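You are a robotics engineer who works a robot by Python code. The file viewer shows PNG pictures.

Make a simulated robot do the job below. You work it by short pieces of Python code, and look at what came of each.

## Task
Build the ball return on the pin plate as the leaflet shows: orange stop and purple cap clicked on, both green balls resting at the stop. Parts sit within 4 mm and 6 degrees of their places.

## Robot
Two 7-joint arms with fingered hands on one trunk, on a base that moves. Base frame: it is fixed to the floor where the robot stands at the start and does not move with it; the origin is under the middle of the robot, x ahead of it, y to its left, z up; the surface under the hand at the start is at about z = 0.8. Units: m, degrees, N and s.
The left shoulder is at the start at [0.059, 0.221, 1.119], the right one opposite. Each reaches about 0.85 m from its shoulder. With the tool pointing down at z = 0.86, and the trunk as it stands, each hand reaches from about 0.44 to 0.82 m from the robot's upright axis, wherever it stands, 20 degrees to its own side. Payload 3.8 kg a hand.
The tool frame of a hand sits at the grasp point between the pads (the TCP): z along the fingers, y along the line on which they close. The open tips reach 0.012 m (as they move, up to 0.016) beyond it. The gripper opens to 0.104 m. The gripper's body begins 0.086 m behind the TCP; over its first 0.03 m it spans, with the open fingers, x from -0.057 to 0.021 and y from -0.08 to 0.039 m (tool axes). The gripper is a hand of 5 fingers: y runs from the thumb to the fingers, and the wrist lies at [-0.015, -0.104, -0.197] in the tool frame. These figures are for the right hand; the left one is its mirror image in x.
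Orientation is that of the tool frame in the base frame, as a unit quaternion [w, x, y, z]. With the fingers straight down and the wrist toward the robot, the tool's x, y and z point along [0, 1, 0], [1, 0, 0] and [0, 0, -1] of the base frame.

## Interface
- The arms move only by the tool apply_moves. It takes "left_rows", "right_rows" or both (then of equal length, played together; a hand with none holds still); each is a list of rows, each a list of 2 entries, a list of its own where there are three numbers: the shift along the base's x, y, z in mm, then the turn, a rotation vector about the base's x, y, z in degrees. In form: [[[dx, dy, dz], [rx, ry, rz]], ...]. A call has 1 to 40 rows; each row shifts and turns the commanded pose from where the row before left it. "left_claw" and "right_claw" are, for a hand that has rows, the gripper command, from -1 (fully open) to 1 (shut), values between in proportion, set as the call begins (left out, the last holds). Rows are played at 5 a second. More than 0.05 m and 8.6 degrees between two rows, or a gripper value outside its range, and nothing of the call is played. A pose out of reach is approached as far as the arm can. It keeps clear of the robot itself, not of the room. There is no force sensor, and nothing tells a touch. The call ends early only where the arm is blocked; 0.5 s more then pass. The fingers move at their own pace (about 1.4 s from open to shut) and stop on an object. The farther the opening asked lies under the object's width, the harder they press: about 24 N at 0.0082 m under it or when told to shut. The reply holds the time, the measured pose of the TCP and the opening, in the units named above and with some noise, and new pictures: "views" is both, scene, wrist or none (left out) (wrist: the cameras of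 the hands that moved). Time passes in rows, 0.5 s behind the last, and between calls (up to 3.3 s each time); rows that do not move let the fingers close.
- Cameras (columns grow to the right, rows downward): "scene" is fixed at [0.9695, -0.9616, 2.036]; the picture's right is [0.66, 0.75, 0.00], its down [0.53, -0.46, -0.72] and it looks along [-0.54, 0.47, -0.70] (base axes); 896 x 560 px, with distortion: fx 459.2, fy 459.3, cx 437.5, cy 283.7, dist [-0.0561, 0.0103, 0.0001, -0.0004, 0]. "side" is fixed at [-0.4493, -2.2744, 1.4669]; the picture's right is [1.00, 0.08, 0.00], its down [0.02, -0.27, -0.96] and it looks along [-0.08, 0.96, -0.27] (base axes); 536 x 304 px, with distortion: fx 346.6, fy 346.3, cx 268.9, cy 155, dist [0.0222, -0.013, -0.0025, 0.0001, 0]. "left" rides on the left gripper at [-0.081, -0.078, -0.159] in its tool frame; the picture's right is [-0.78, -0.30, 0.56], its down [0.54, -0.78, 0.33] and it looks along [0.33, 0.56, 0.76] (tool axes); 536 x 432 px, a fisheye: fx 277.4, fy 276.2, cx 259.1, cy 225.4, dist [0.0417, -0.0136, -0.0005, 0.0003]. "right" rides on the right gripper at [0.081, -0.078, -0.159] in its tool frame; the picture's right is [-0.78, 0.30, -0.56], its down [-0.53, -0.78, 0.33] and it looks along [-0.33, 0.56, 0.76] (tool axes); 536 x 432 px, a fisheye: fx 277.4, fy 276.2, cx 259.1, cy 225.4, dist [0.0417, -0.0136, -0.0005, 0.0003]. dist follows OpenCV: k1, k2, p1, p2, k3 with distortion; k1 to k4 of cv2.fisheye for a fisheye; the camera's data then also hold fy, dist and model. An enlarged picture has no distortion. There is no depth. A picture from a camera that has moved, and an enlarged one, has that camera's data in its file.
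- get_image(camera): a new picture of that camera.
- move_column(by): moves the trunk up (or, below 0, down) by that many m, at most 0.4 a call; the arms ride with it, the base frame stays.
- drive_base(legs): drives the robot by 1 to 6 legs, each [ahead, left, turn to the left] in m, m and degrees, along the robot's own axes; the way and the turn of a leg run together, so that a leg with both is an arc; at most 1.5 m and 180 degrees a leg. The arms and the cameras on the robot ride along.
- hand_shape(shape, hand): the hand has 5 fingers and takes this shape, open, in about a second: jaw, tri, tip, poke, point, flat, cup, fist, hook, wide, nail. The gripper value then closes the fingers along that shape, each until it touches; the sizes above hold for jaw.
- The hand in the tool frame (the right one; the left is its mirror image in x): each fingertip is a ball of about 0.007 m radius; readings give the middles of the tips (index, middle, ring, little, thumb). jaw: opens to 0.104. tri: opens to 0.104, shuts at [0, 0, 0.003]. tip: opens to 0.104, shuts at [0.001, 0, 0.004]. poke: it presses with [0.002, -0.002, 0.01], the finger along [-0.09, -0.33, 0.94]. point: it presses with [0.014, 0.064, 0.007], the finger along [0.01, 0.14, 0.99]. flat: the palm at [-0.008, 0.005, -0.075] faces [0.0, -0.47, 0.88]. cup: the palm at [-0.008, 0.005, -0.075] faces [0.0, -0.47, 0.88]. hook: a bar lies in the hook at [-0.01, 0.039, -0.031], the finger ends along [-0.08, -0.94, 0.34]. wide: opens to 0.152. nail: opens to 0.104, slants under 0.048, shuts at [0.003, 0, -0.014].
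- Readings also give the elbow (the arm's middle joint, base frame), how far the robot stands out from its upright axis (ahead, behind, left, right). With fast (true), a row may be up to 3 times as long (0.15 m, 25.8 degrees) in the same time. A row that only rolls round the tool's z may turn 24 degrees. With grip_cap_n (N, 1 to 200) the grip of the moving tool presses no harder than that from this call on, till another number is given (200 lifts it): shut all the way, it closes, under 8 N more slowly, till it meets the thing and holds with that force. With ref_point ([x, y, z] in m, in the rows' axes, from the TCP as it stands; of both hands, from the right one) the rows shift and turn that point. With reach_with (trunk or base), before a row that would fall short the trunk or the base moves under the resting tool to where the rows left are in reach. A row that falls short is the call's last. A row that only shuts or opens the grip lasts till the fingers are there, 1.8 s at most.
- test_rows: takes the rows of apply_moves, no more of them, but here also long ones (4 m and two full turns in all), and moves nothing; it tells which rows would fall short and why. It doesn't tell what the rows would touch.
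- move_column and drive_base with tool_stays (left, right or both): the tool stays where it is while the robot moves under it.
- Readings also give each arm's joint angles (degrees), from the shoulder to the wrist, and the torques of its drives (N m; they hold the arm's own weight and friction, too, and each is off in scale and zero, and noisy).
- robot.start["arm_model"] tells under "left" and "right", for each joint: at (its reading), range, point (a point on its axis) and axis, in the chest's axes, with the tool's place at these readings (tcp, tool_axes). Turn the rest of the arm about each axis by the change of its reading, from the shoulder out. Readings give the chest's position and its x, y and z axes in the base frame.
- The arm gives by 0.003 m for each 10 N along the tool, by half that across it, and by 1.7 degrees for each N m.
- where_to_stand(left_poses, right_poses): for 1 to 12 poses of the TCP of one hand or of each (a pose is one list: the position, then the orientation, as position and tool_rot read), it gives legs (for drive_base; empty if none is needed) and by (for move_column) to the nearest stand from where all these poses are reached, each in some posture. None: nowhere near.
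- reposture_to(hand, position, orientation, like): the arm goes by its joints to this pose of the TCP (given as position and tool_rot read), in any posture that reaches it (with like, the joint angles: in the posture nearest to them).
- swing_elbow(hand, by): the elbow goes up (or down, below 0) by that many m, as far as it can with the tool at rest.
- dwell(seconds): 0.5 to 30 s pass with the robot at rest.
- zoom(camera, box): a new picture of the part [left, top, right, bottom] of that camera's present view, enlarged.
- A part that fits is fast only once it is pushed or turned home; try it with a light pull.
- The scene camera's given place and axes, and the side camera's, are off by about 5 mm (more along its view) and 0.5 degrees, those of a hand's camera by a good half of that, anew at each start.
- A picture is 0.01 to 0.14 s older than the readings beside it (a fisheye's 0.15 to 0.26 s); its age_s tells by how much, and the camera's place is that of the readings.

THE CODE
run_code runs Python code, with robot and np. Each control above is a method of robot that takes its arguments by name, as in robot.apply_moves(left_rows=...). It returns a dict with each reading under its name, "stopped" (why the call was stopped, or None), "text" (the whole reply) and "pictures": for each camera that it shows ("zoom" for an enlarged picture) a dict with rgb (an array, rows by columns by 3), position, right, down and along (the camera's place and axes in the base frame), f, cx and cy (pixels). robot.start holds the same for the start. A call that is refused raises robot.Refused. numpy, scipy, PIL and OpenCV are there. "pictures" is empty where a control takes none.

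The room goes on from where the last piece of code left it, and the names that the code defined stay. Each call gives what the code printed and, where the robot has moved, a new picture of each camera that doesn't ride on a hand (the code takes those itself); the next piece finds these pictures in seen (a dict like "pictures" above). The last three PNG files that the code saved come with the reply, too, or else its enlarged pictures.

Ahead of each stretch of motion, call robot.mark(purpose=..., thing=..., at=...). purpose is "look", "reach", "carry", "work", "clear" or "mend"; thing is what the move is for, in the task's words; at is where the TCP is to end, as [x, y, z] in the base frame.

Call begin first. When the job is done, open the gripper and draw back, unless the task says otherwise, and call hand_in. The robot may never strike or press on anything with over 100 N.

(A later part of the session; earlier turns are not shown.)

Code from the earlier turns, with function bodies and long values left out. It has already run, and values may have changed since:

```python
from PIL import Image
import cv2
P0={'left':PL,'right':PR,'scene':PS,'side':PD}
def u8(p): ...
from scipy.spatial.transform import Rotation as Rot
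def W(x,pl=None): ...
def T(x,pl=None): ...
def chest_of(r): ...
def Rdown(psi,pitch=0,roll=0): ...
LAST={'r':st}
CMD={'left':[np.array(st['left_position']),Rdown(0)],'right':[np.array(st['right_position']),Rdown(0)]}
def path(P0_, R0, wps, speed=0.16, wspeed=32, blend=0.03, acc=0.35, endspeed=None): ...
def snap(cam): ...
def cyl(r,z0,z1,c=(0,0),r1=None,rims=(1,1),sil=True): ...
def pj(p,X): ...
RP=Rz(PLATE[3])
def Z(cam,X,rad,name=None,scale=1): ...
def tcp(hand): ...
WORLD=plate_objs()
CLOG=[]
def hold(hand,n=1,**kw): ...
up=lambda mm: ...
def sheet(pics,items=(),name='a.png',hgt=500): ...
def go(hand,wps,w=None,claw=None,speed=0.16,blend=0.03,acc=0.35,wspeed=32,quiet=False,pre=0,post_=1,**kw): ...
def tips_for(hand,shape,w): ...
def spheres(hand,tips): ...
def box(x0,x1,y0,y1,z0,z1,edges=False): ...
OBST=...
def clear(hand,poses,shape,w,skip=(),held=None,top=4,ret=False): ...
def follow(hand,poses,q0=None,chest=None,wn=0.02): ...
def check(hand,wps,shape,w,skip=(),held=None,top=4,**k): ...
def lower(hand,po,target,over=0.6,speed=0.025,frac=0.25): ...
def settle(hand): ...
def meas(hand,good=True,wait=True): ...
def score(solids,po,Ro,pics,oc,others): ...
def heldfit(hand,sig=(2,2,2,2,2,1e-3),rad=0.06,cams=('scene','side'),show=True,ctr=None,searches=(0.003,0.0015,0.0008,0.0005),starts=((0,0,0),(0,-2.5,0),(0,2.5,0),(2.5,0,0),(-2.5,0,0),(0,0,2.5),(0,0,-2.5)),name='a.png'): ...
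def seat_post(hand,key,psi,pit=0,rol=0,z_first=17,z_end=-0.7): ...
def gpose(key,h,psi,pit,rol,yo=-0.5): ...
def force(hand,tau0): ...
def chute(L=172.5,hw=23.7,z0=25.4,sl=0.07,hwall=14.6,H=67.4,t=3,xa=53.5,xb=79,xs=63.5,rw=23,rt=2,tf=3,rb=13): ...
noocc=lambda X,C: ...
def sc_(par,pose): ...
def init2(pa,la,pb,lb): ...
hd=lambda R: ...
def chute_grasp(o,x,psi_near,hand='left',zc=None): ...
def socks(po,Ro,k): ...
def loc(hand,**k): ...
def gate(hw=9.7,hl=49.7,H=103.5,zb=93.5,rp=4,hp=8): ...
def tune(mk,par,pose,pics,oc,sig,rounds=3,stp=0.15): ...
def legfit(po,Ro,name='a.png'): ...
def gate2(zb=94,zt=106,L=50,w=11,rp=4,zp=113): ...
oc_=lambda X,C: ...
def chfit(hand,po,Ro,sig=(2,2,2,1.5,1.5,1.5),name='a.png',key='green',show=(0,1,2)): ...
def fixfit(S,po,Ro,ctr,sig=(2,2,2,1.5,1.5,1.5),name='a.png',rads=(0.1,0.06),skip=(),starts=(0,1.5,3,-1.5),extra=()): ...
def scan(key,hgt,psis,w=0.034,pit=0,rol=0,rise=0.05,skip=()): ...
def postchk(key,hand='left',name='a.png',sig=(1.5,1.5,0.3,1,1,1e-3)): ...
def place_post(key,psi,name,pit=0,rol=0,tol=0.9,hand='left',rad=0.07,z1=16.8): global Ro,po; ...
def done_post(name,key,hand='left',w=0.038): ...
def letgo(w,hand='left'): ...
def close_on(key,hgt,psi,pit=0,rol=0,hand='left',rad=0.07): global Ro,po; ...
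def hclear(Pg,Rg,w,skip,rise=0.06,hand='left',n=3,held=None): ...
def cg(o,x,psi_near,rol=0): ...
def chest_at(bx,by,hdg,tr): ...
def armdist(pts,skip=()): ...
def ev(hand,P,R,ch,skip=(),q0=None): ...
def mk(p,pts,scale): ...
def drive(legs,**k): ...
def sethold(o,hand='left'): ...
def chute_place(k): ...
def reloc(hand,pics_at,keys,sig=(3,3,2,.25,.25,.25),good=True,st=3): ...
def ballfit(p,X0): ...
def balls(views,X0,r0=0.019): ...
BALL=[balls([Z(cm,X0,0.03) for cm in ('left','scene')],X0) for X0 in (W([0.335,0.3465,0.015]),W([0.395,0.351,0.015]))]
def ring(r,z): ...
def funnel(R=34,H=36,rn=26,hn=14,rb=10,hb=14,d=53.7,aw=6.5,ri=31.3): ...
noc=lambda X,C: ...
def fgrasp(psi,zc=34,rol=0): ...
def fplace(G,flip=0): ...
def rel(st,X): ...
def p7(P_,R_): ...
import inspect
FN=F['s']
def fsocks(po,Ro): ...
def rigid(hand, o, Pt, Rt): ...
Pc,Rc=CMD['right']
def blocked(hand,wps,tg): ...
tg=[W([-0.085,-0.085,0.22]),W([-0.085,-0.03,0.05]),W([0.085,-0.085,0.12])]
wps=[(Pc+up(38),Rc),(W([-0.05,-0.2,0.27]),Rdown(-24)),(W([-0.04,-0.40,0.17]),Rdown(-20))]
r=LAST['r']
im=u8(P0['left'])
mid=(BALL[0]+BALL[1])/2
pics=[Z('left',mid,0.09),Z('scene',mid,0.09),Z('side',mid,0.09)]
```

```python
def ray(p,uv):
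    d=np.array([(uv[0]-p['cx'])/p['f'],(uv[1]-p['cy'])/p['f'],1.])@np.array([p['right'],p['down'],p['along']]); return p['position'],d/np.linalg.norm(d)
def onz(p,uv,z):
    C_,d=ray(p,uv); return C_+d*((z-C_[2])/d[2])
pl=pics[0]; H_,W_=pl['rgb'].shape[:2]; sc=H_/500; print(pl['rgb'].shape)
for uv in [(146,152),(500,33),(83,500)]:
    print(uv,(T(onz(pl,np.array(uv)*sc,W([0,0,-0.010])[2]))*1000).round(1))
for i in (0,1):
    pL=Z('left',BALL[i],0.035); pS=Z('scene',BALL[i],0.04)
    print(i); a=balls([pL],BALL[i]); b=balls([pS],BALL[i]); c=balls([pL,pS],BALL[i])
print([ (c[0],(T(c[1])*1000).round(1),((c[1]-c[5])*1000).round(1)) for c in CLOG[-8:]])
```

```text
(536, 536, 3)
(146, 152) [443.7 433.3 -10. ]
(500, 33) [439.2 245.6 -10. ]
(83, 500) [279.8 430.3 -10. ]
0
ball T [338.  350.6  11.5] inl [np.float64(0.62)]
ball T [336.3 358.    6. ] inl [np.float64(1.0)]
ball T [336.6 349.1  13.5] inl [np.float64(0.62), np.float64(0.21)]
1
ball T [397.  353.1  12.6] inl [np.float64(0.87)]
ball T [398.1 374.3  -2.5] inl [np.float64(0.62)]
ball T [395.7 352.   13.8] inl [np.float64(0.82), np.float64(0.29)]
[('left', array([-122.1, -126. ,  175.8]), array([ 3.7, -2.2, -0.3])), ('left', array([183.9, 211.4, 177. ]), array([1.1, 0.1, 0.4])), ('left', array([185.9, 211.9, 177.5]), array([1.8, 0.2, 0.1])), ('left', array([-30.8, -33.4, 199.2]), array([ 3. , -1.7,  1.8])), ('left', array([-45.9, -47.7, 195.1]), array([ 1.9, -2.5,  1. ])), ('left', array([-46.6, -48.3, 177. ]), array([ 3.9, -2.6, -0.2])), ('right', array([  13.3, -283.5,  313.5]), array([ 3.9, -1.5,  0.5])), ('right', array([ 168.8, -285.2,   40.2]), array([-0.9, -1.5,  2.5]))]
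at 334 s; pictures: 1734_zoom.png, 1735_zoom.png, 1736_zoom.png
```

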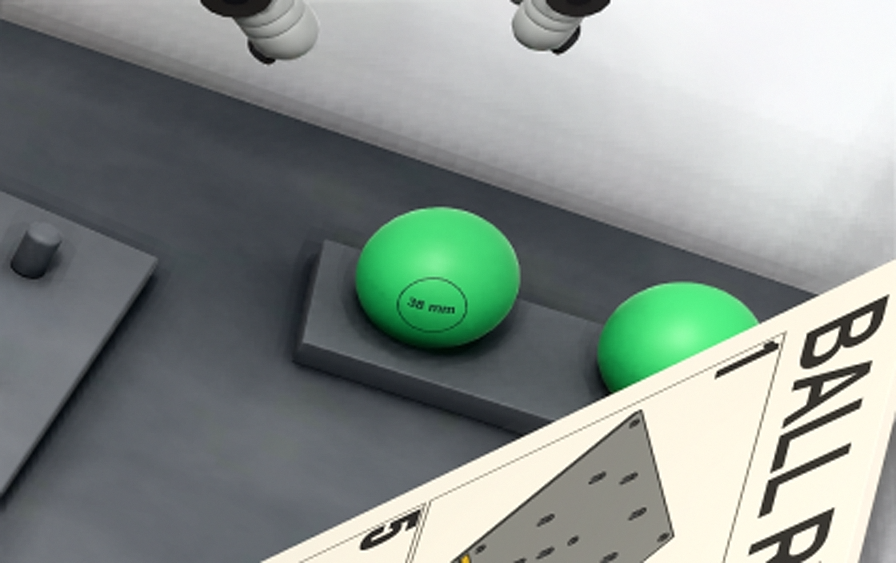

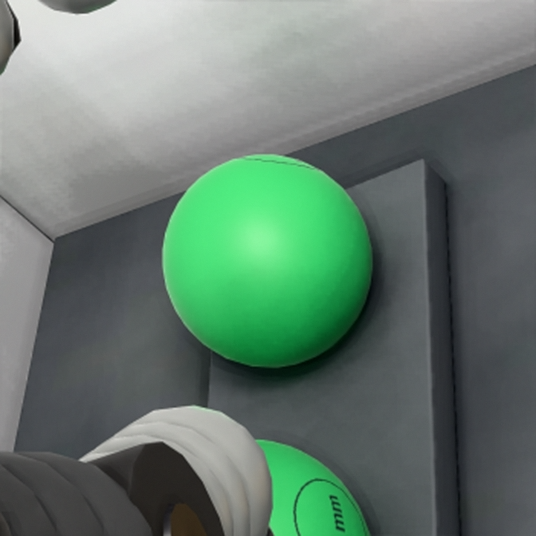

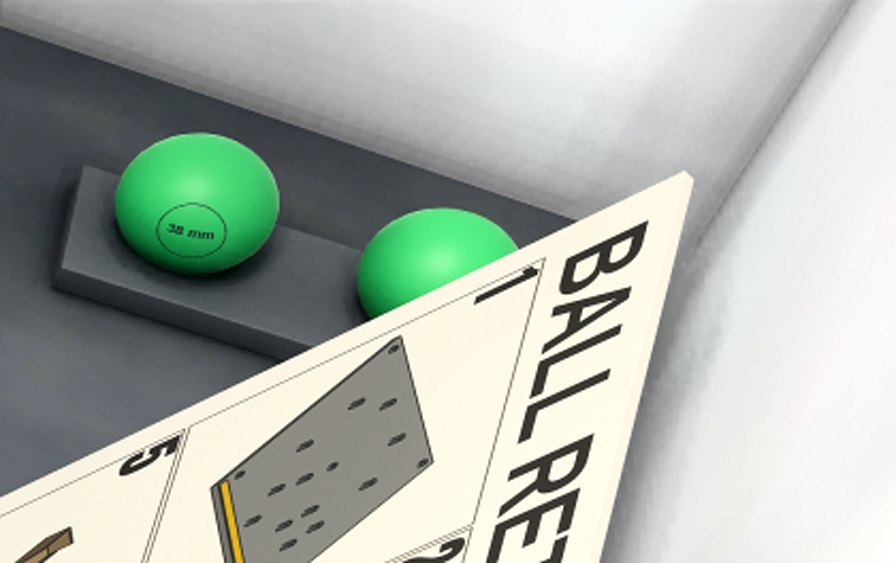

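```python
BALL=[W([0.3366,0.3492,0.0134]),W([0.3960,0.3523,0.0136])]
for uv in [(204,396),(315,366),(309,118)]:
    print(uv,[ (T(onz(pl,np.array(uv)*sc,W([0,0,z_])[2]))*1000).round(1) for z_ in (-0.002,0.0)])
for uv in [(209,401),(326,372),(319,127)]:
    print('foot',uv,(T(onz(pl,np.array(uv)*sc,W([0,0,-0.010])[2]))*1000).round(1))
def longtest(hand,P,R):
    Pc,Rc=CMD[hand]; rows=[[((P+up(50)-Pc)*1000).tolist(),np.degrees(Rot.from_matrix(R@Rc.T).as_rotvec()).tolist()],[[0,0,-50],[0,0,0]]]
    return robot.test_rows(**{hand+'_rows':rows})['text'].replace('\n',' | ')
for i in (0,1):
    for psi,pit in [(35,0),(35,-10),(35,-15),(35,-20),(35,-25),(35,-30),(35,-35),(50,-20),(50,-30)]:
        print(i,psi,pit,longtest('left',BALL[i]+up(4),Rdown(psi,pit))[:330])
print(LAST['r']['text'])
```

```text
(204, 396) [array([308.2, 370.3,  -2. ]), array([307.2, 368.6,   0. ])]
(315, 366) [array([312.4, 323.5,  -2. ]), array([311.4, 322.2,   0. ])]
(309, 118) [array([421.5, 329.2,  -2. ]), array([419.5, 327.9,   0. ])]
foot (209, 401) [310.1 374.2 -10. ]
foot (326, 372) [313.9 324.1 -10. ]
foot (319, 127) [422.1 329.2 -10. ]
0 35 0 every row is in reach | left fingertips at the last pose, as now bent (base frame): [[0.726, 0.753, 0.824], [0.716, 0.767, 0.824], [0.679, 0.761, 0.883], [0.671, 0.77, 0.89], [0.676, 0.729, 0.825]]
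0 35 -10 every row is in reach | left fingertips at the last pose, as now bent (base frame): [[0.726, 0.753, 0.829], [0.716, 0.767, 0.829], [0.671, 0.756, 0.881], [0.662, 0.764, 0.887], [0.677, 0.729, 0.82]]
0 35 -15 every row is in reach | left fingertips at the last pose, as now bent (base frame): [[0.726, 0.753, 0.831], [0.716, 0.767, 0.831], [0.667, 0.753, 0.879], [0.658, 0.761, 0.886], [0.677, 0.73, 0.818]]
0 35 -20 every row is in reach | left fingertips at the last pose, as now bent (base frame): [[0.725, 0.753, 0.833], [0.716, 0.767, 0.833], [0.663, 0.751, 0.877], [0.654, 0.759, 0.883], [0.678, 0.73, 0.815]]
0 35 -25 every row is in reach | left fingertips at the last pose, as now bent (base frame): [[0.725, 0.753, 0.836], [0.715, 0.767, 0.836], [0.66, 0.748, 0.875], [0.65, 0.756, 0.881], [0.679, 0.731, 0.813]]
0 35 -30 every row is in reach | left fingertips at the last pose, as now bent (base frame): [[0.724, 0.752, 0.838], [0.715, 0.766, 0.838], [0.657, 0.746, 0.872], [0.646, 0.753, 0.877], [0.68, 0.732, 0.811]]
0 35 -35 every row is in reach | left fingertips at the last pose, as now bent (base frame): [[0.723, 0.752, 0.84], [0.714, 0.766, 0.84], [0.654, 0.744, 0.869], [0.643, 0.751, 0.874], [0.681, 0.732, 0.809]]
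0 50 -20 every row is in reach | left fingertips at the last pose, as now bent (base frame): [[0.722, 0.76, 0.833], [0.709, 0.771, 0.833], [0.663, 0.741, 0.877], [0.652, 0.746, 0.883], [0.682, 0.725, 0.815]]
0 50 -30 every row is in reach | left fingertips at the last pose, as now bent (base frame): [[0.721, 0.759, 0.838], [0.708, 0.77, 0.838], [0.658, 0.735, 0.872], [0.646, 0.739, 0.877], [0.684, 0.727, 0.811]]
1 35 0 left hand would fall short: row 1, 2 (row 1: the arm is stretched; short by 0.023 m and 4.0 degrees; the last pose is in reach with the trunk moved by -0.15 m; with reach_with the robot looks for a place from which the rows are in reach) | left fingertips at the last pose, as now bent (base frame): [[0.782, 0.772, 0.824], [0.772
1 35 -10 left hand would fall short: row 2 (row 2: the arm is stretched; short by 0.02 m and 0.0 degrees; the last pose is in reach with the trunk moved by -0.05 m; with reach_with the robot looks for a place from which the rows are in reach) | left fingertips at the last pose, as now bent (base frame): [[0.782, 0.772, 0.829], [0.773, 0.
1 35 -15 every row is in reach | left fingertips at the last pose, as now bent (base frame): [[0.782, 0.772, 0.831], [0.772, 0.786, 0.831], [0.724, 0.772, 0.879], [0.714, 0.78, 0.886], [0.734, 0.748, 0.818]]
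1 35 -20 every row is in reach | left fingertips at the last pose, as now bent (base frame): [[0.782, 0.772, 0.834], [0.772, 0.786, 0.834], [0.72, 0.769, 0.877], [0.71, 0.777, 0.883], [0.735, 0.749, 0.816]]
1 35 -25 every row is in reach | left fingertips at the last pose, as now bent (base frame): [[0.781, 0.771, 0.836], [0.772, 0.785, 0.836], [0.717, 0.767, 0.875], [0.707, 0.774, 0.881], [0.736, 0.749, 0.813]]
1 35 -30 every row is in reach | left fingertips at the last pose, as now bent (base frame): [[0.781, 0.771, 0.838], [0.771, 0.785, 0.838], [0.713, 0.765, 0.872], [0.703, 0.772, 0.878], [0.737, 0.75, 0.811]]
1 35 -35 every row is in reach | left fingertips at the last pose, as now bent (base frame): [[0.78, 0.77, 0.84], [0.77, 0.784, 0.84], [0.71, 0.762, 0.869], [0.699, 0.77, 0.874], [0.738, 0.751, 0.809]]
1 50 -20 every row is in reach | left fingertips at the last pose, as now bent (base frame): [[0.779, 0.778, 0.834], [0.766, 0.789, 0.834], [0.72, 0.76, 0.877], [0.708, 0.765, 0.883], [0.739, 0.744, 0.816]]
1 50 -30 every row is in reach | left fingertips at the last pose, as now bent (base frame): [[0.778, 0.777, 0.838], [0.765, 0.788, 0.838], [0.714, 0.754, 0.872], [0.702, 0.758, 0.878], [0.741, 0.746, 0.811]]
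t: 334.4
left_position: [0.6737, 0.6642, 0.9514]
left_tool_rot: [0.11, 0.49, 0.844, 0.189]
left_grip_width: 0.0412
left_shape: tri
left_fingertips: [[-0.0082, 0.0271, 0.005], [0.0097, 0.0277, 0.0032], [0.0249, -0.0072, -0.0554], [0.0375, -0.0083, -0.0622], [0.0005, -0.0278, 0.0028]]
left_joint angles: [39.9, 104.2, -36.8, 96.2, 46.2, -35.1, 66.5]
left_joint torques: [7.44, 12.0, 8.66, -1.15, -0.56, 0.39, -0.02]
left_elbow: [0.1853, 0.5785, 1.1328]
right_position: [0.5287, -0.0759, 0.9778]
right_tool_rot: [0.001, 0.819, 0.573, 0.004]
right_grip_width: 0.0923
right_shape: tri
right_fingertips: [[0.0086, 0.0529, 0.0037], [-0.0084, 0.0526, 0.0044], [-0.0255, -0.0071, -0.0552], [-0.0356, -0.008, -0.0621], [0.0004, -0.0552, 0.003]]
right_joint angles: [143.0, 44.4, -111.5, 127.0, -100.4, 82.0, -84.2]
right_joint torques: [11.91, -2.07, 8.44, -4.75, -0.94, 0.14, -0.08]
right_elbow: [0.2881, -0.3503, 1.2167]
right joints allow a turn about the tool's z of: [290.0, -60.0]
trunk travel left (down, up): [-0.163, 0.293]
robot x, y, heading: [0.0698, 0.0777, -5.2]
stands out: [0.588, 0.377, 0.687, 0.47]
chest position: [0.1047, 0.0722, 1.0876]
chest axes: [[0.971, -0.0867, -0.2229], [0.0889, 0.996, -0.0001], [0.2221, -0.0198, 0.9748]]
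at 334 s; pictures: scene, side
```

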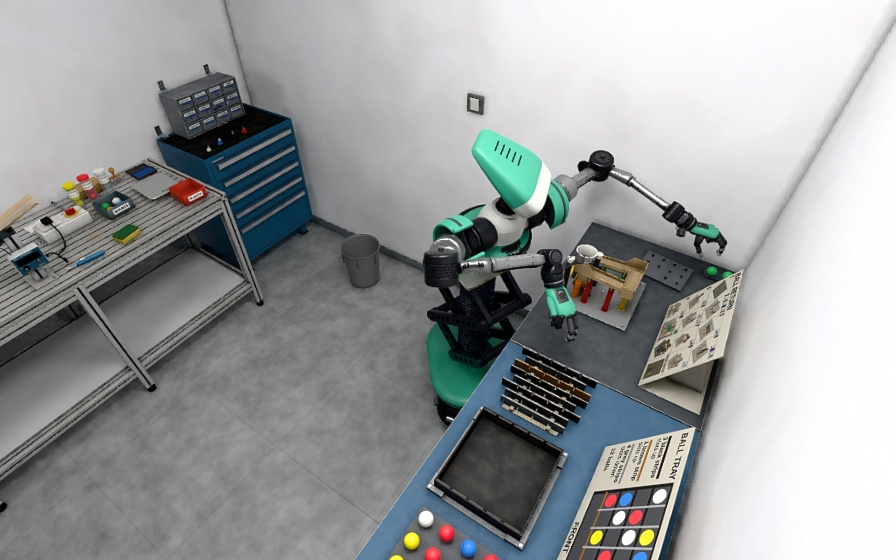

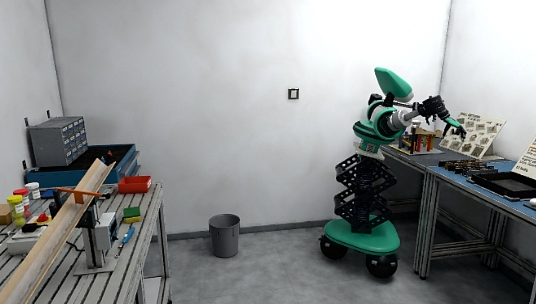

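```python
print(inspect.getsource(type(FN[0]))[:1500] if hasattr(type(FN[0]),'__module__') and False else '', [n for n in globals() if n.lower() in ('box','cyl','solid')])
print(OBST['wall']['s'][0].__dict__.keys())
def bgrasp(i,psi,pit,sh=3.0):
    R_=Rdown(psi,pit); return BALL[i]-R_@np.array([0,0,0.0035+sh/1000]),R_
def bclear(G,w,others,app=None):
    S=spheres('left',tips_for('left','tri',w)); out={}
    app=-G[1][:,2] if app is None else app
    X=np.vstack([G[0]+app*t+S[:,:3]@G[1].T for t in np.arange(0,0.05,0.002)]); rr=np.tile(S[:,3],25)
    for i in (0,1):
        if i in others: out['b%d'%i]=round(float((np.linalg.norm(X-BALL[i],axis=1)-rr-0.019).min()*1000),1)
    XT=np.array([T(x) for x in X])
    out['holder']=round(float((XT[:,2]-rr+0.002).min()*1000),1); out['side']=round(float((0.445-XT[:,1]-rr).min()*1000)); out['front']=round(float((0.445-XT[:,0]-rr).min()*1000))
    return out
for psi in (30,40,50,60,-10):
    for pit in (0,-8,-15):
        G=bgrasp(0,psi,pit,1.5)
        print(psi,pit,bclear(G,0.048,(0,1)),ev('left',*G,chest_of(LAST['r']),q0=LAST['r']['left_joint angles']))
for psi in (25,35,45):
    for pit in (-15,-18,-22):
        G=bgrasp(1,psi,pit,3)
        print(psi,pit,bclear(G,0.048,(1,)),ev('left',*G,chest_of(LAST['r']),q0=LAST['r']['left_joint angles']))
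```

```text
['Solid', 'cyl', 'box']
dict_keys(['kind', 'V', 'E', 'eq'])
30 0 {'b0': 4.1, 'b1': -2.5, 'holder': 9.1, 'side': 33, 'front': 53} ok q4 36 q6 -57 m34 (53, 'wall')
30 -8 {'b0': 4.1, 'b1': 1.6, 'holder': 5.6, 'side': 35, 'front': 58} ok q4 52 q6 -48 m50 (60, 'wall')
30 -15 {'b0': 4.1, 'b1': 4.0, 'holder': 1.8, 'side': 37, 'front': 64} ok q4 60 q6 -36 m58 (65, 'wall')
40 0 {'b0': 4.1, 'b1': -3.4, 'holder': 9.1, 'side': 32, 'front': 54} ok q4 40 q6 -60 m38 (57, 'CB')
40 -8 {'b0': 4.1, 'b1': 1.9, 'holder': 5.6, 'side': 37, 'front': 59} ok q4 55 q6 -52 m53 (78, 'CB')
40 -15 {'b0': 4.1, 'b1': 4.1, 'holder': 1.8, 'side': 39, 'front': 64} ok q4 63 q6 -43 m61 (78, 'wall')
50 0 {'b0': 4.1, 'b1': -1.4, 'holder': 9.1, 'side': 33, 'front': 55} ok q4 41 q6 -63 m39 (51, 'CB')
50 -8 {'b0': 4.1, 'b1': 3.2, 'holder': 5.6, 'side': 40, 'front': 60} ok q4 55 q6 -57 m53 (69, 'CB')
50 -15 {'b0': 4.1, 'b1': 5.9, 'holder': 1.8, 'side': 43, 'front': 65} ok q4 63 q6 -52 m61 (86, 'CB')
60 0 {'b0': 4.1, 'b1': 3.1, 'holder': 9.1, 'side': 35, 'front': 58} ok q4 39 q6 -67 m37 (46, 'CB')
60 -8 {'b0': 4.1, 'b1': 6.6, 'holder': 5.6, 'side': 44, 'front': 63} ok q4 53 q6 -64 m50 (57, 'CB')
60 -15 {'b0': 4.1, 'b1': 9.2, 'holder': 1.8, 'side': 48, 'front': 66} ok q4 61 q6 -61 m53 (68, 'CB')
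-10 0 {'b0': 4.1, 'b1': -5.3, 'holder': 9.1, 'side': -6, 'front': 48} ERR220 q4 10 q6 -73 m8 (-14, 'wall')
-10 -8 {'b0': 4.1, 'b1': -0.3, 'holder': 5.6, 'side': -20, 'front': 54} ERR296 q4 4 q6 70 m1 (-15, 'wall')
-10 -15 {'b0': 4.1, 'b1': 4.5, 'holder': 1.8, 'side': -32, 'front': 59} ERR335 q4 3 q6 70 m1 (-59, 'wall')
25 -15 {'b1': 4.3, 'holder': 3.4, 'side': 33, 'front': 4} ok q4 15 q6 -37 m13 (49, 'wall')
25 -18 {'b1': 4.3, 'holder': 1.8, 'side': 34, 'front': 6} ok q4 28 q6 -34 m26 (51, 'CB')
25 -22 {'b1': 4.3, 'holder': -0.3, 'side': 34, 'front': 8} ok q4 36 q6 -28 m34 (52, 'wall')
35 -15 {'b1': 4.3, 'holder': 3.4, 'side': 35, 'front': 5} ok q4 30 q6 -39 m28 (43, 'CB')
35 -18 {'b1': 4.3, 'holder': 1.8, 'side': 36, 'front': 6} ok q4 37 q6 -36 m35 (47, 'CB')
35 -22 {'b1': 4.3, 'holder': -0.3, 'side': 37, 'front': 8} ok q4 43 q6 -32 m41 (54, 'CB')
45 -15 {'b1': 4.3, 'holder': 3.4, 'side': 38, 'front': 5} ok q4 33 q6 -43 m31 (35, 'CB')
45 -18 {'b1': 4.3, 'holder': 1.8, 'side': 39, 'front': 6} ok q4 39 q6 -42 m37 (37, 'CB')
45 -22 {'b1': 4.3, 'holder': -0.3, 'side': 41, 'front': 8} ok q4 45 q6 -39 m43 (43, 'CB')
at 334 s; pictures: none, as the robot has not moved
```

```python
Cn=W([0.455,0.445,0.1])
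pc_=[Z('left',Cn,0.13),Z('scene',W([0.455,0.445,0.2]),0.16),Z('side',W([0.455,0.445,0.2]),0.16)]
ims=[]
for p in pc_:
    im=u8(p).copy(); 
    for (u,v,col) in [(0.445,0.435,(255,0,0)),(0.455,0.445,(0,160,0)),(0.465,0.455,(0,0,255)),(0.465,0.435,(255,0,255))]:
        for uv in pj(p,np.array([W([u,v,z_]) for z_ in np.arange(0.02,0.4,0.03)])):
            cv2.circle(im,(int(uv[0]),int(uv[1])),2,col,-1)
    ims.append(cv2.resize(im,(int(im.shape[1]*520/im.shape[0]),520)))
Image.fromarray(np.hstack(ims)).save('a.png')
```

```text
at 334 s; pictures: none, as the robot has not moved
```

View a.png

```text
The path a.png is not an absolute path, it should start with `/`. Maybe you meant /a.png?
```

```python
Image.fromarray(np.hstack(ims)).save('corner.png')
import os; print(os.getcwd())
```

```text
/workdir/runs/start0
at 334 s; pictures: none, as the robot has not moved
```

View /workdir/runs/start0/corner.png

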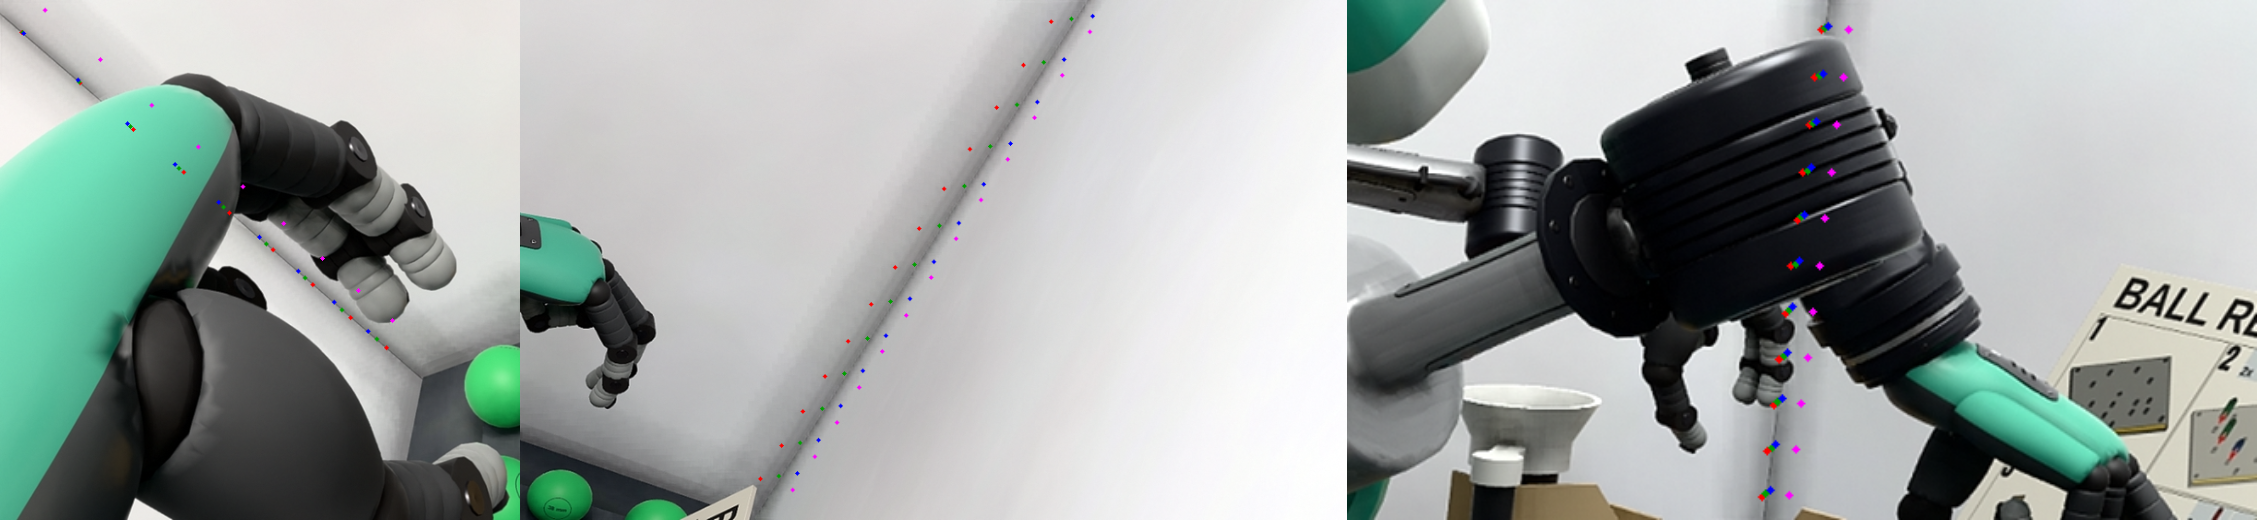

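```python
ch=chest_of(LAST['r']); q0=LAST['r']['left_joint angles']
G0=bgrasp(0,52,-10,1.5)
FC=WORLD['FUN']['p']+up(36)
def bdrop(psi,pit,rol,h=16):
    R_=Rdown(psi,pit,rol); return FC+up(h)-R_@np.array([0,0,0.005]),R_
from scipy.spatial.transform import Rotation as Rot
res=[]
for psi in (20,0,-20,-40,-60,-80):
    for pit,rol in ((0,0),(15,0),(-15,0),(0,15),(0,-15),(15,15),(15,-15)):
        D=bdrop(psi,pit,rol)
        wps=[(G0[0]+up(60),G0[1]),(W([0.12,0.17,0.24]),Rdown((52+psi)/2,(pit-10)/2,rol/2)),(D[0]+up(25),D[1]),D]
        poses=path(*G0,wps,blend=0.05); Fq=follow('left',[tuple(CMD['left']),(G0[0]+up(50),G0[1]),G0]+poses)[3:]
        q,err,marg,pts=Fq[-1]
        print(psi,pit,rol,'err %.0f'%(max(f[1] for f in Fq)*1000),'q',q.round().astype(int),'m %.0f'%min(f[2] for f in Fq),'elbow',(T(pts[3])*1000).round(),'max v %.0f'%max(T(f[3][3])[1]*1000 for f in Fq),min(armdist(f[3]) for f in Fq))
```

```text
20 0 0 err 30 q [ 20 129  46 143 115 -83  96] m 1 elbow [-229.  247.  471.] max v 314 (46, 'wall')
20 15 0 err 0 q [ 14 127  43 137 123 -85  87] m 7 elbow [-205.  247.  461.] max v 311 (49, 'wall')
20 -15 0 err 118 q [ 25 132  49 143 109 -82 105] m 1 elbow [-255.  246.  479.] max v 318 (42, 'wall')
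20 0 15 err 0 q [  4 138  58 140 115 -94  95] m 4 elbow [-189.  192.  498.] max v 312 (48, 'wall')
20 0 -15 err 105 q [ 43 117  24 143 113 -76  96] m 1 elbow [-257.  301.  408.] max v 324 (36, 'wall')
20 15 15 err 0 q [ -1 137  55 131 122 -96  88] m 9 elbow [-170.  193.  487.] max v 314 (46, 'wall')
20 15 -15 err 8 q [ 33 116  25 143 121 -76  86] m 1 elbow [-231.  296.  408.] max v 320 (40, 'wall')
0 0 0 err 57 q [ 30 121  34 143 114 -74  73] m 1 elbow [-240.  282.  433.] max v 322 (38, 'wall')
0 15 0 err 0 q [ 16 123  40 138 123 -79  66] m 6 elbow [-206.  261.  446.] max v 315 (45, 'wall')
0 -15 0 err 186 q [ 54 114  20 143 105 -74  78] m 1 elbow [-270.  315.  385.] max v 330 (30, 'wall')
0 0 15 err 21 q [ 14 132  52 143 113 -83  75] m 1 elbow [-215.  232.  480.] max v 313 (47, 'wall')
0 0 -15 err 88 q [ 55 100   7 143 108 -78  74] m 1 elbow [-214.  321.  329.] max v 331 (29, 'wall')
0 15 15 err 0 q [  3 133  53 135 120 -89  70] m 9 elbow [-181.  212.  480.] max v 312 (48, 'wall')
0 15 -15 err 0 q [ 31 110  23 141 122 -75  64] m 3 elbow [-214.  303.  383.] max v 324 (36, 'wall')
-20 0 0 err 54 q [ 37 111  24 143 115 -71  49] m 1 elbow [-228.  306.  385.] max v 328 (32, 'wall')
-20 15 0 err 0 q [ 16 120  38 137 124 -76  45] m 7 elbow [-202.  271.  430.] max v 320 (40, 'wall')
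-20 -15 0 err 192 q [ 97 111 -29 143 108 -65  47] m 1 elbow [-286.  338.  304.] max v 338 (22, 'wall')
-20 0 15 err 61 q [ 26 123  40 143 113 -72  53] m 1 elbow [-236.  272.  445.] max v 321 (39, 'wall')
-20 0 -15 err 43 q [ 78  98 -21 143 114 -73  48] m 1 elbow [-211.  324.  305.] max v 334 (26, 'wall')
-20 15 15 err 0 q [  8 129  50 138 120 -81  50] m 6 elbow [-193.  234.  468.] max v 313 (47, 'wall')
-20 15 -15 err 0 q [ 23 108  27 136 127 -74  41] m 8 elbow [-197.  301.  374.] max v 327 (33, 'wall')
-40 0 0 err 20 q [ 82  80 -22 143 108 -88  33] m 1 elbow [-137.  291.  272.] max v 333 (27, 'wall')
-40 15 0 err 0 q [ 14 117  39 136 128 -74  23] m 8 elbow [-192.  276.  417.] max v 323 (37, 'wall')
-40 -15 0 err 133 q [106 111 -48 143 117 -58  18] m 1 elbow [-283.  339.  284.] max v 339 (21, 'wall')
-40 0 15 err 72 q [ 35 112  28 143 115 -68  28] m 1 elbow [-229.  303.  392.] max v 329 (31, 'wall')
-40 0 -15 err 0 q [ 85  94 -34 141 122 -73  24] m 3 elbow [-192.  319.  293.] max v 335 (25, 'wall')
-40 15 15 err 0 q [ 13 124  45 140 121 -75  29] m 4 elbow [-202.  255.  451.] max v 318 (42, 'wall')
-40 15 -15 err 0 q [ 90  72 -38 131 117 -95  33] m 13 elbow [-104.  265.  269.] max v 327 (33, 'wall')
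-60 0 0 err 0 q [ 82  84 -27 140 118 -81   8] m 4 elbow [-151.  299.  277.] max v 334 (26, 'wall')
-60 15 0 err 0 q [  8 115  42 133 133 -74   1] m 11 elbow [-179.  275.  408.] max v 326 (34, 'wall')
-60 -15 0 err 40 q [110 105 -60 143 128 -59  -9] m 1 elbow [-248.  336.  277.] max v 340 (20, 'wall')
-60 0 15 err 43 q [ 83  80 -22 143 108 -85  11] m 1 elbow [-138.  292.  274.] max v 334 (26, 'wall')
-60 0 -15 err 0 q [ 86  86 -38 133 128 -78   5] m 11 elbow [-157.  303.  279.] max v 335 (25, 'wall')
-60 15 15 err 0 q [ 16 119  42 141 125 -71   7] m 3 elbow [-202.  273.  429.] max v 323 (37, 'wall')
-60 15 -15 err 0 q [ 94  68 -45 126 122 -97  15] m 11 elbow [-87. 249. 271.] max v 327 (33, 'wall')
-80 0 0 err 0 q [ 87  80 -36 134 127 -83 -14] m 10 elbow [-136.  290.  274.] max v 335 (25, 'wall')
-80 15 0 err 0 q [103  66 -50 130 120 -98  -3] m 10 elbow [-80. 241. 289.] max v 327 (33, 'wall')
-80 -15 0 err 0 q [112  98 -68 138 139 -66 -31] m 6 elbow [-210.  326.  278.] max v 340 (20, 'wall')
-80 0 15 err 2 q [ 89  88 -33 143 122 -75 -17] m 1 elbow [-168.  308.  286.] max v 336 (24, 'wall')
-80 0 -15 err 0 q [ 86  76 -40 126 132 -87 -11] m 18 elbow [-115.  275.  264.] max v 334 (26, 'wall')
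-80 15 15 err 0 q [ 16 114  40 140 130 -70 -16] m 4 elbow [-196.  284.  407.] max v 327 (33, 'wall')
-80 15 -15 err 0 q [ 101   64  -53  122  128 -100   -3] m 9 elbow [-72. 231. 281.] max v 327 (33, 'wall')
at 334 s; pictures: none, as the robot has not moved
```

```python
r=LAST['r']; P,R=tcp('left')
print('true-cmd',((P-CMD['left'][0])*1000).round(1),np.degrees(Rot.from_matrix(R@CMD['left'][1].T).as_rotvec()).round(2))
CMD['left']=[P.copy(),R.copy()]
OBST['front']=dict(s=[box(456,600,-1500,600,-800,1200)],p=OBST['wall']['p'].copy(),R=OBST['wall']['R'].copy())
OBST['holder']=dict(s=[box(310,422,325,376,-10,-2)],p=OBST['wall']['p'].copy(),R=OBST['wall']['R'].copy())
def ttest(hand,wps):
    Pc,Rc=CMD[hand]; rows=[]
    for P_,R_ in wps:
        rows.append([((P_-Pc)*1000).tolist(),np.degrees(Rot.from_matrix(R_@Rc.T).as_rotvec()).tolist()]); Pc,Rc=P_,R_
    return robot.test_rows(**{hand+'_rows':rows})['text'].split('\n')[0]
for psi,pit,rol in [(25,20,10),(25,15,10),(20,15,0),(25,20,0),(30,25,0),(25,10,10),(20,0,0)]:
    D=bdrop(psi,pit,rol,22)
    wps=[(G0[0]+up(70),G0[1]),(W([0.12,0.17,0.25]),Rdown((52+psi)/2,(pit-10)/2,rol/2)),(D[0]+up(25),D[1]),D]
    poses=path(*G0,wps,blend=0.05); Fq=follow('left',[tuple(CMD['left']),(G0[0]+up(50),G0[1]),G0]+poses)[3:]
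    print(psi,pit,rol,'q',Fq[-1][0].round().astype(int),'m %.0f'%min(f[2] for f in Fq),ttest('left',[(G0[0]+up(50),G0[1]),G0]+wps)[:200])
    clear('left',poses[4:],'tri',0.048)
```

```text
true-cmd [ 3.8 -2.5  1.7] [ 0.09 -0.23 -0.37]
25 20 10 q [  2 134  51 129 126 -95  90] m 11 every row is in reach
clear: hand-FUN 3.9 @1.00 [-9, 31, 3]; hand-K1 39.1 @1.00 [9, 31, 4]; hand-CR 49.1 @1.00 [-9, 31, 3]; hand-K2 59.7 @1.00 [0, -31, 2]
25 15 10 q [  3 134  52 132 124 -94  92] m 10 every row is in reach
clear: hand-FUN 6.5 @1.00 [-9, 31, 3]; hand-K1 41.3 @1.00 [9, 31, 4]; hand-CR 52.1 @1.00 [-9, 31, 3]; hand-K2 57.4 @1.00 [0, -31, 2]
20 15 0 q [ 14 127  43 137 124 -85  87] m 7 every row is in reach
clear: hand-FUN 7.4 @1.00 [9, 31, 4]; hand-K1 41.3 @1.00 [9, 31, 4]; hand-CR 52.4 @1.00 [9, 31, 4]; hand-K2 59.3 @1.00 [0, -31, 2]
25 20 0 q [ 11 127  43 134 126 -87  89] m 10 every row is in reach
clear: hand-FUN 4.8 @1.00 [9, 31, 4]; hand-K1 38.2 @1.00 [9, 31, 4]; hand-CR 50.6 @1.00 [-9, 31, 3]; hand-K2 60.7 @1.00 [0, -31, 2]
30 25 0 q [  9 127  43 131 129 -89  92] m 13 every row is in reach
clear: hand-FUN 2.3 @1.00 [9, 31, 4]; hand-K1 35.5 @1.00 [9, 31, 4]; hand-CR 47.7 @1.00 [-9, 31, 3]; hand-K2 62.3 @1.00 [0, -31, 2]
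25 10 10 q [  5 135  53 134 122 -94  94] m 10 every row is in reach
clear: hand-FUN 9.1 @1.00 [-9, 31, 3]; hand-K1 43.8 @1.00 [9, 31, 4]; hand-CR 55.0 @1.00 [-9, 31, 3]; hand-K2 55.1 @1.00 [0, -31, 2]
20 0 0 q [ 20 129  46 143 116 -83  95] m 1 left hand would fall short: row 6 (row 6: joint 4 at its end (1 is at the shoulder); short by 0.007 m and 0.0 degrees; the last pose is in reach with the trunk moved by -0.05 m; with reach_with the ro
clear: hand-FUN 15.5 @1.00 [9, 31, 4]; hand-K1 48.3 @1.00 [9, 31, 4]; hand-K2 52.0 @1.00 [0, -31, 2]; hand-CR 58.3 @1.00 [0, -31, 2]
at 334 s; pictures: scene, side
```

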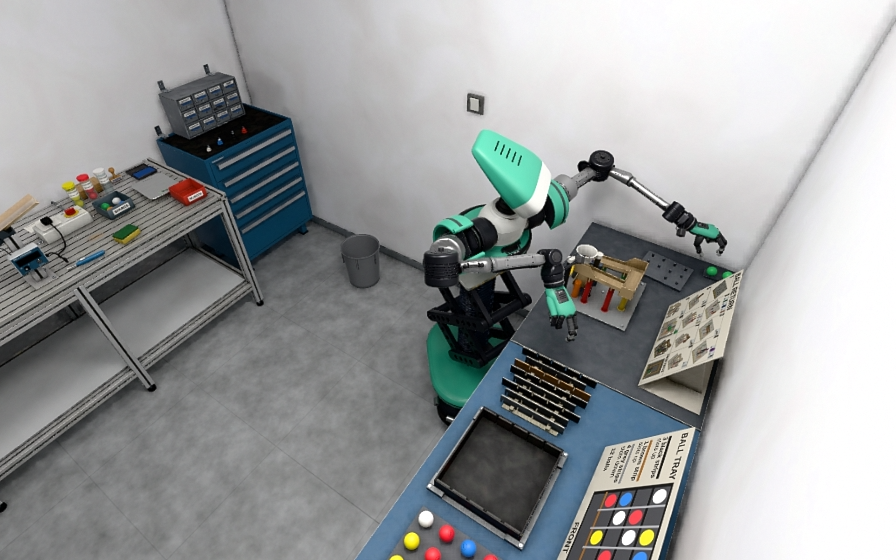

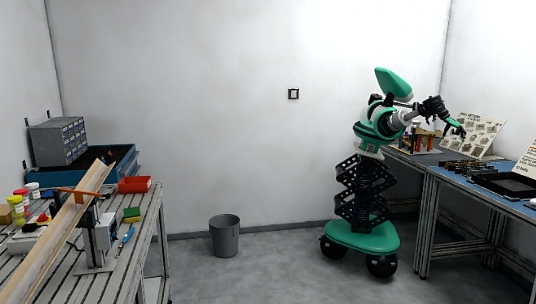

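```python
THING='green ball'
G0=bgrasp(0,55,-10,1.5); print(bclear(G0,0.050,(0,1)))
H0=(G0[0]-G0[1][:,2]*0.036,G0[1])
wps=[(H0[0]-G0[1][:,2]*0.03,G0[1]),H0]
if check('left',wps,'tri',0.050,blend=0.025):
    robot.mark(purpose='reach',thing=THING,at=G0[0].tolist())
    go('left',wps,w=0.050,blend=0.025,post_=0,grip_cap_n=200)
    snap('left'); P,R=tcp('left'); print('tcp T',(T(P)*1000).round(1),'true-cmd',((P-CMD['left'][0])*1000).round(1))
    bl=[]
    for i in (0,1):
        pL=Z('left',BALL[i],0.032); bl.append(balls([pL],BALL[i]))
    print('ball in tool',((bl[0]-P)@R*1000).round(1),((BALL[0]-P)@R*1000).round(1))
    pics=[Z('left',BALL[0]+up(15),0.07),Z('scene',BALL[0]+up(20),0.08),Z('side',BALL[0]+up(20),0.08)]
    sheet(pics,[],'ball0.png')
```

```text
{'b0': 5.1, 'b1': 5.6, 'holder': 4.3, 'side': 43, 'front': 62}
clear: hand-holder 39.8 @1.00 [0, -32, 2]; hand-rack 45.1 @1.00 [0, -32, 2]; hand-wall 46.8 @1.00 [51, 16, -38]; hand-table 47.8 @1.00 [0, -32, 2]
arm: [(43, 'wall'), (78, 'CB'), (85, 'CG')] end q [ 55.  67. -25.  62.  32. -64.  48.] elbowT [-111.  259.  194.] max err 0.0000 min margin 44
8 rows: every row is in reach
t 336.4 stopped None | P [0.6908 0.7404 0.8632] T [328.4 343.9  52.9] yaw 54.9 | meas-cmd mm [-2.4 -1.5 -0.8] deg [-0.21 -0.25 -0.19] | grip 0.0493
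  q [53.5, 68.6, -25.0, 63.4, 33.6, -64.4, 49.4] tau [10.32, 11.64, 6.27, 3.37, -0.66, 0.63, 0.04] elbowT [-114.  261.  197.] chest [0.1049, 0.0722, 1.0876]
tcp T [330.2 344.9  51.2] true-cmd [-0.9 -0.  -2.6]
ball T [337.1 349.8   9.5] inl [np.float64(1.0)]
ball T [397.3 353.3   9.9] inl [np.float64(1.0)]
ball in tool [-0.6  1.1 42.5] [-0.7  1.  38.6]
at 336 s; pictures: scene, side, ball0.png
```

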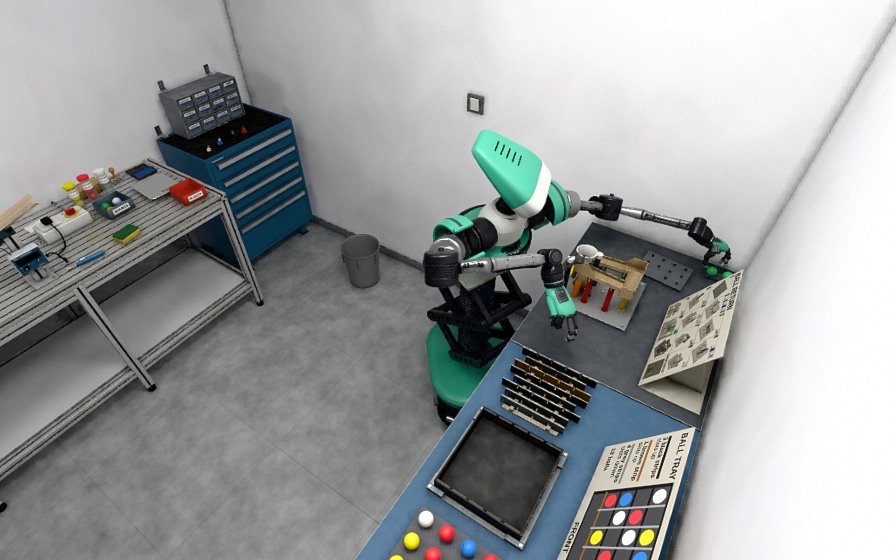

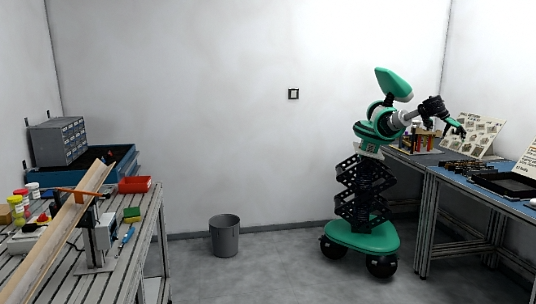

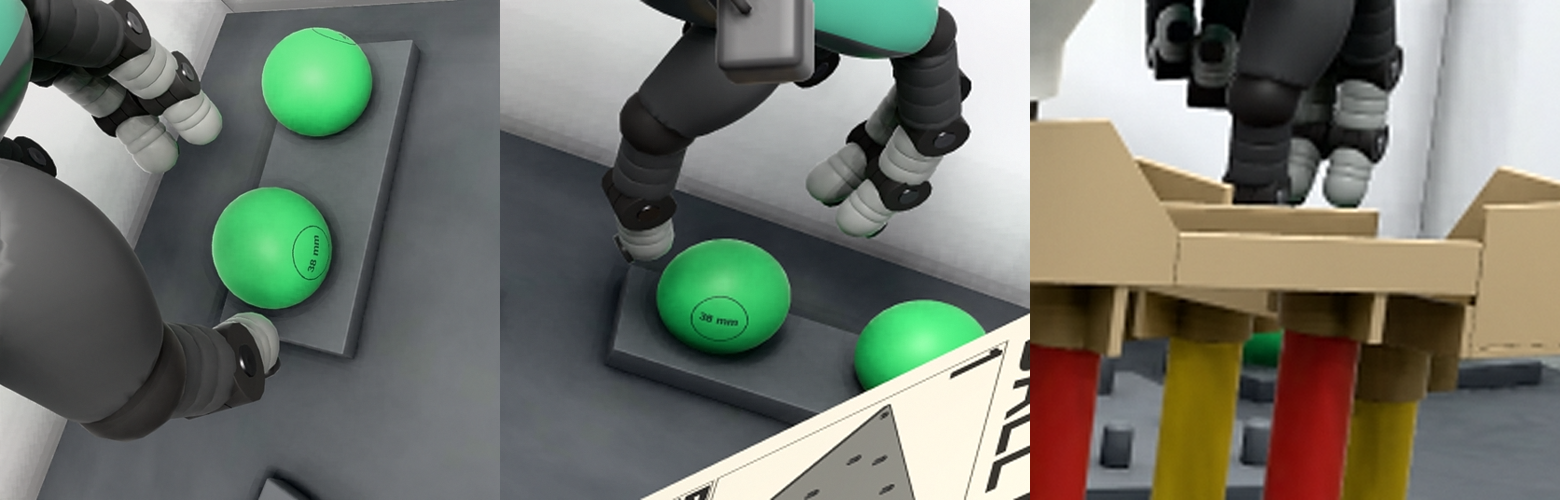

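```python
Pc,Rc=CMD['left']; Pg=Pc+Rc@np.array([-0.0008,0.0005,0.0365])
robot.mark(purpose='reach',thing=THING,at=Pg.tolist())
go('left',[(Pg,Rc)],speed=0.08,blend=0.002,acc=0.25,post_=0)
r=hold('left',1,claw=1,grip_cap_n=9); print(r['left_fingertips'])
snap('left'); P,R=tcp('left')
pL=Z('left',BALL[0],0.032); b=balls([pL],BALL[0]); print('ball in tool',((b-P)@R*1000).round(1))
pics=[Z('left',BALL[0]+up(8),0.06),Z('scene',BALL[0]+up(10),0.06),Z('side',BALL[0]+up(10),0.06)]
sheet(pics,[],'ball0b.png')
```

```text
t 337.5 stopped None | P [0.6954 0.7467 0.827 ] T [334.5 348.7  16.7] yaw 54.9 | meas-cmd mm [-2.4 -0.3 -1.2] deg [-0.21 -0.25 -0.19] | grip 0.0493
  q [52.5, 65.7, -25.7, 58.8, 31.8, -59.8, 49.7] tau [10.76, 11.43, 6.41, 3.59, -0.57, 0.7, 0.03] elbowT [-111.  255.  180.] chest [0.1048, 0.0722, 1.0876]
t 339.2 stopped None | P [0.6956 0.7468 0.8267] T [334.7 348.8  16.4] yaw 54.9 | meas-cmd mm [-2.2 -0.2 -1.5] deg [-0.21 -0.25 -0.19] | grip 0.0334
  q [52.5, 65.7, -25.7, 58.7, 31.8, -59.7, 49.7] tau [11.12, 10.95, 6.38, 3.37, -0.55, 0.64, 0.0] elbowT [-111.  255.  180.] chest [0.1048, 0.0722, 1.0876]
[[-0.0077, 0.0221, 0.0042], [0.0088, 0.0224, 0.0045], [0.024, -0.0068, -0.0615], [0.0354, -0.0084, -0.0665], [-0.0008, -0.0255, 0.0034]]
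ball T [335.3 350.2  11.4] inl [np.float64(0.83)]
ball in tool [ 0.3 -0.1  5.4]
at 339 s; pictures: scene, side, ball0b.png
```

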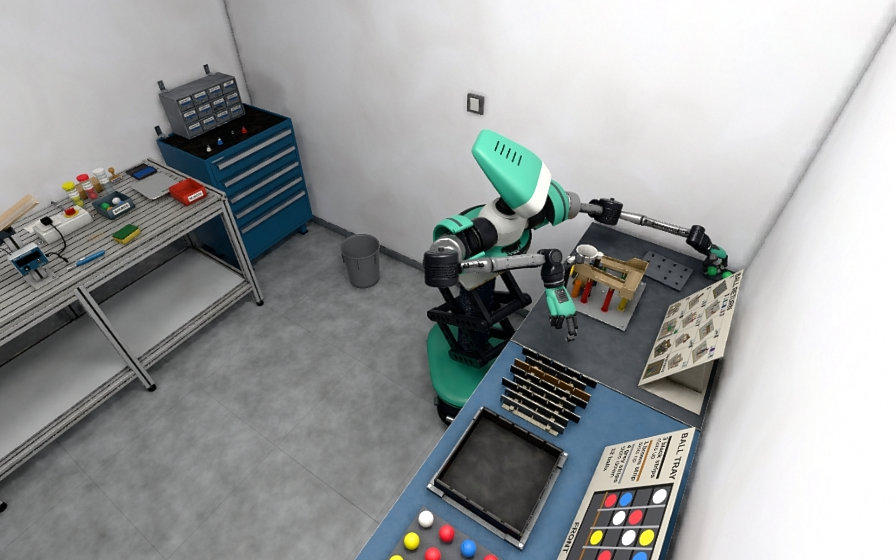

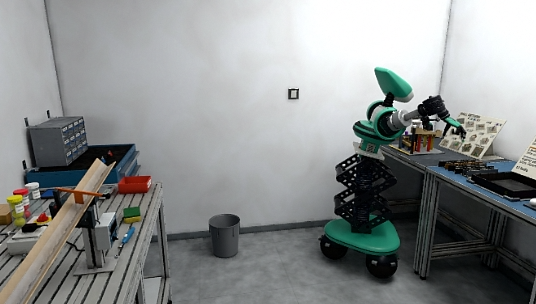

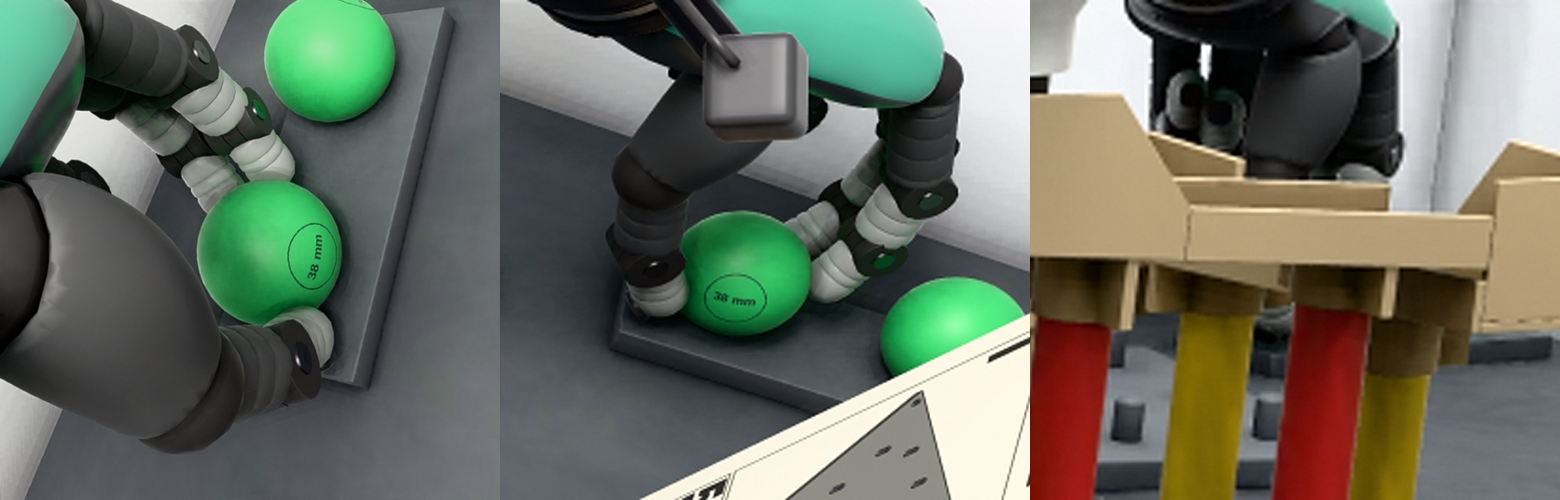

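```python
def bdrop(psi,pit,rol,h=21,c=(0,-0.001,0.0045)):
    R_=Rdown(psi,pit,rol); return FC+up(h)-R_@np.array(c),R_
D=bdrop(25,12,10)
BH=dict(s=[cyl(19,-12,12),cyl(12,-19,19)],p=np.array([0,-0.001,0.0045]),R=np.eye(3))
def carrywps(D):
    Pc,Rc=CMD['left']; tz=Rc[:,2]
    return [(Pc+up(60)-RP[:,0]*0.005,Rc),(W([0.14,0.18,0.24]),Rdown(40,0,5)),(D[0]+up(28)+RP@np.array([0.012,0.015,0]),D[1]),D]
wps=carrywps(D)
if check('left',wps,'tri',0.034,held=BH,blend=0.045,speed=0.2,top=6):
    robot.mark(purpose='carry',thing=THING,at=D[0].tolist())
    go('left',wps,blend=0.045,speed=0.2,post_=0)
    snap('left'); P,R=tcp('left'); X0=P+R@BH['p']
    pS=Z('scene',X0,0.04); pD=Z('side',X0,0.04)
    pics=[Z('left',FC,0.08),Z('scene',FC,0.08),Z('side',FC,0.08)]
    sheet(pics,[(FN,WORLD['FUN']['p'],WORLD['FUN']['R'])],'ball0c.png')
    print('by reading',(T(X0)*1000).round(1),'funnel mouth',(T(FC)*1000).round(1))
```

```text
clear: part-holder -3.8 @0.00 [-11, -6, 24]; part-FUN -0.6 @1.00 [-8, 7, 24]; part-table 2.5 @0.00 [0, -13, 24]; hand-holder 5.3 @0.00 [0, -24, 2]; hand-FUN 7.8 @1.00 [-9, 24, 3]; hand-table 13.3 @0.00 [0, -24, 2]
arm: [(43, 'wall'), (66, 'CB'), (73, 'CG')] end q [  5. 135.  52. 133. 123. -93.  93.] elbowT [-187.  207.  487.] max err 0.0000 min margin 11
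22 rows: every row is in reach
t 344.0 stopped None | P [0.4055 0.2164 1.0576] T [-84.4 -86.9 247.3] yaw 27.2 | meas-cmd mm [-1.5 -1.8 -2.1] deg [0.15 0.18 0.02] | grip 0.0311
  q [7.6, 136.9, 49.4, 133.7, 124.0, -91.2, 92.2] tau [5.7, 2.14, 4.02, -4.98, -0.47, -0.18, -0.05] elbowT [-197.  206.  494.] chest [0.1048, 0.0724, 1.0853]
by reading [-84.4 -84.1 242.7] funnel mouth [-84.5 -85.1 224.3]
at 344 s; pictures: scene, side, ball0c.png
```

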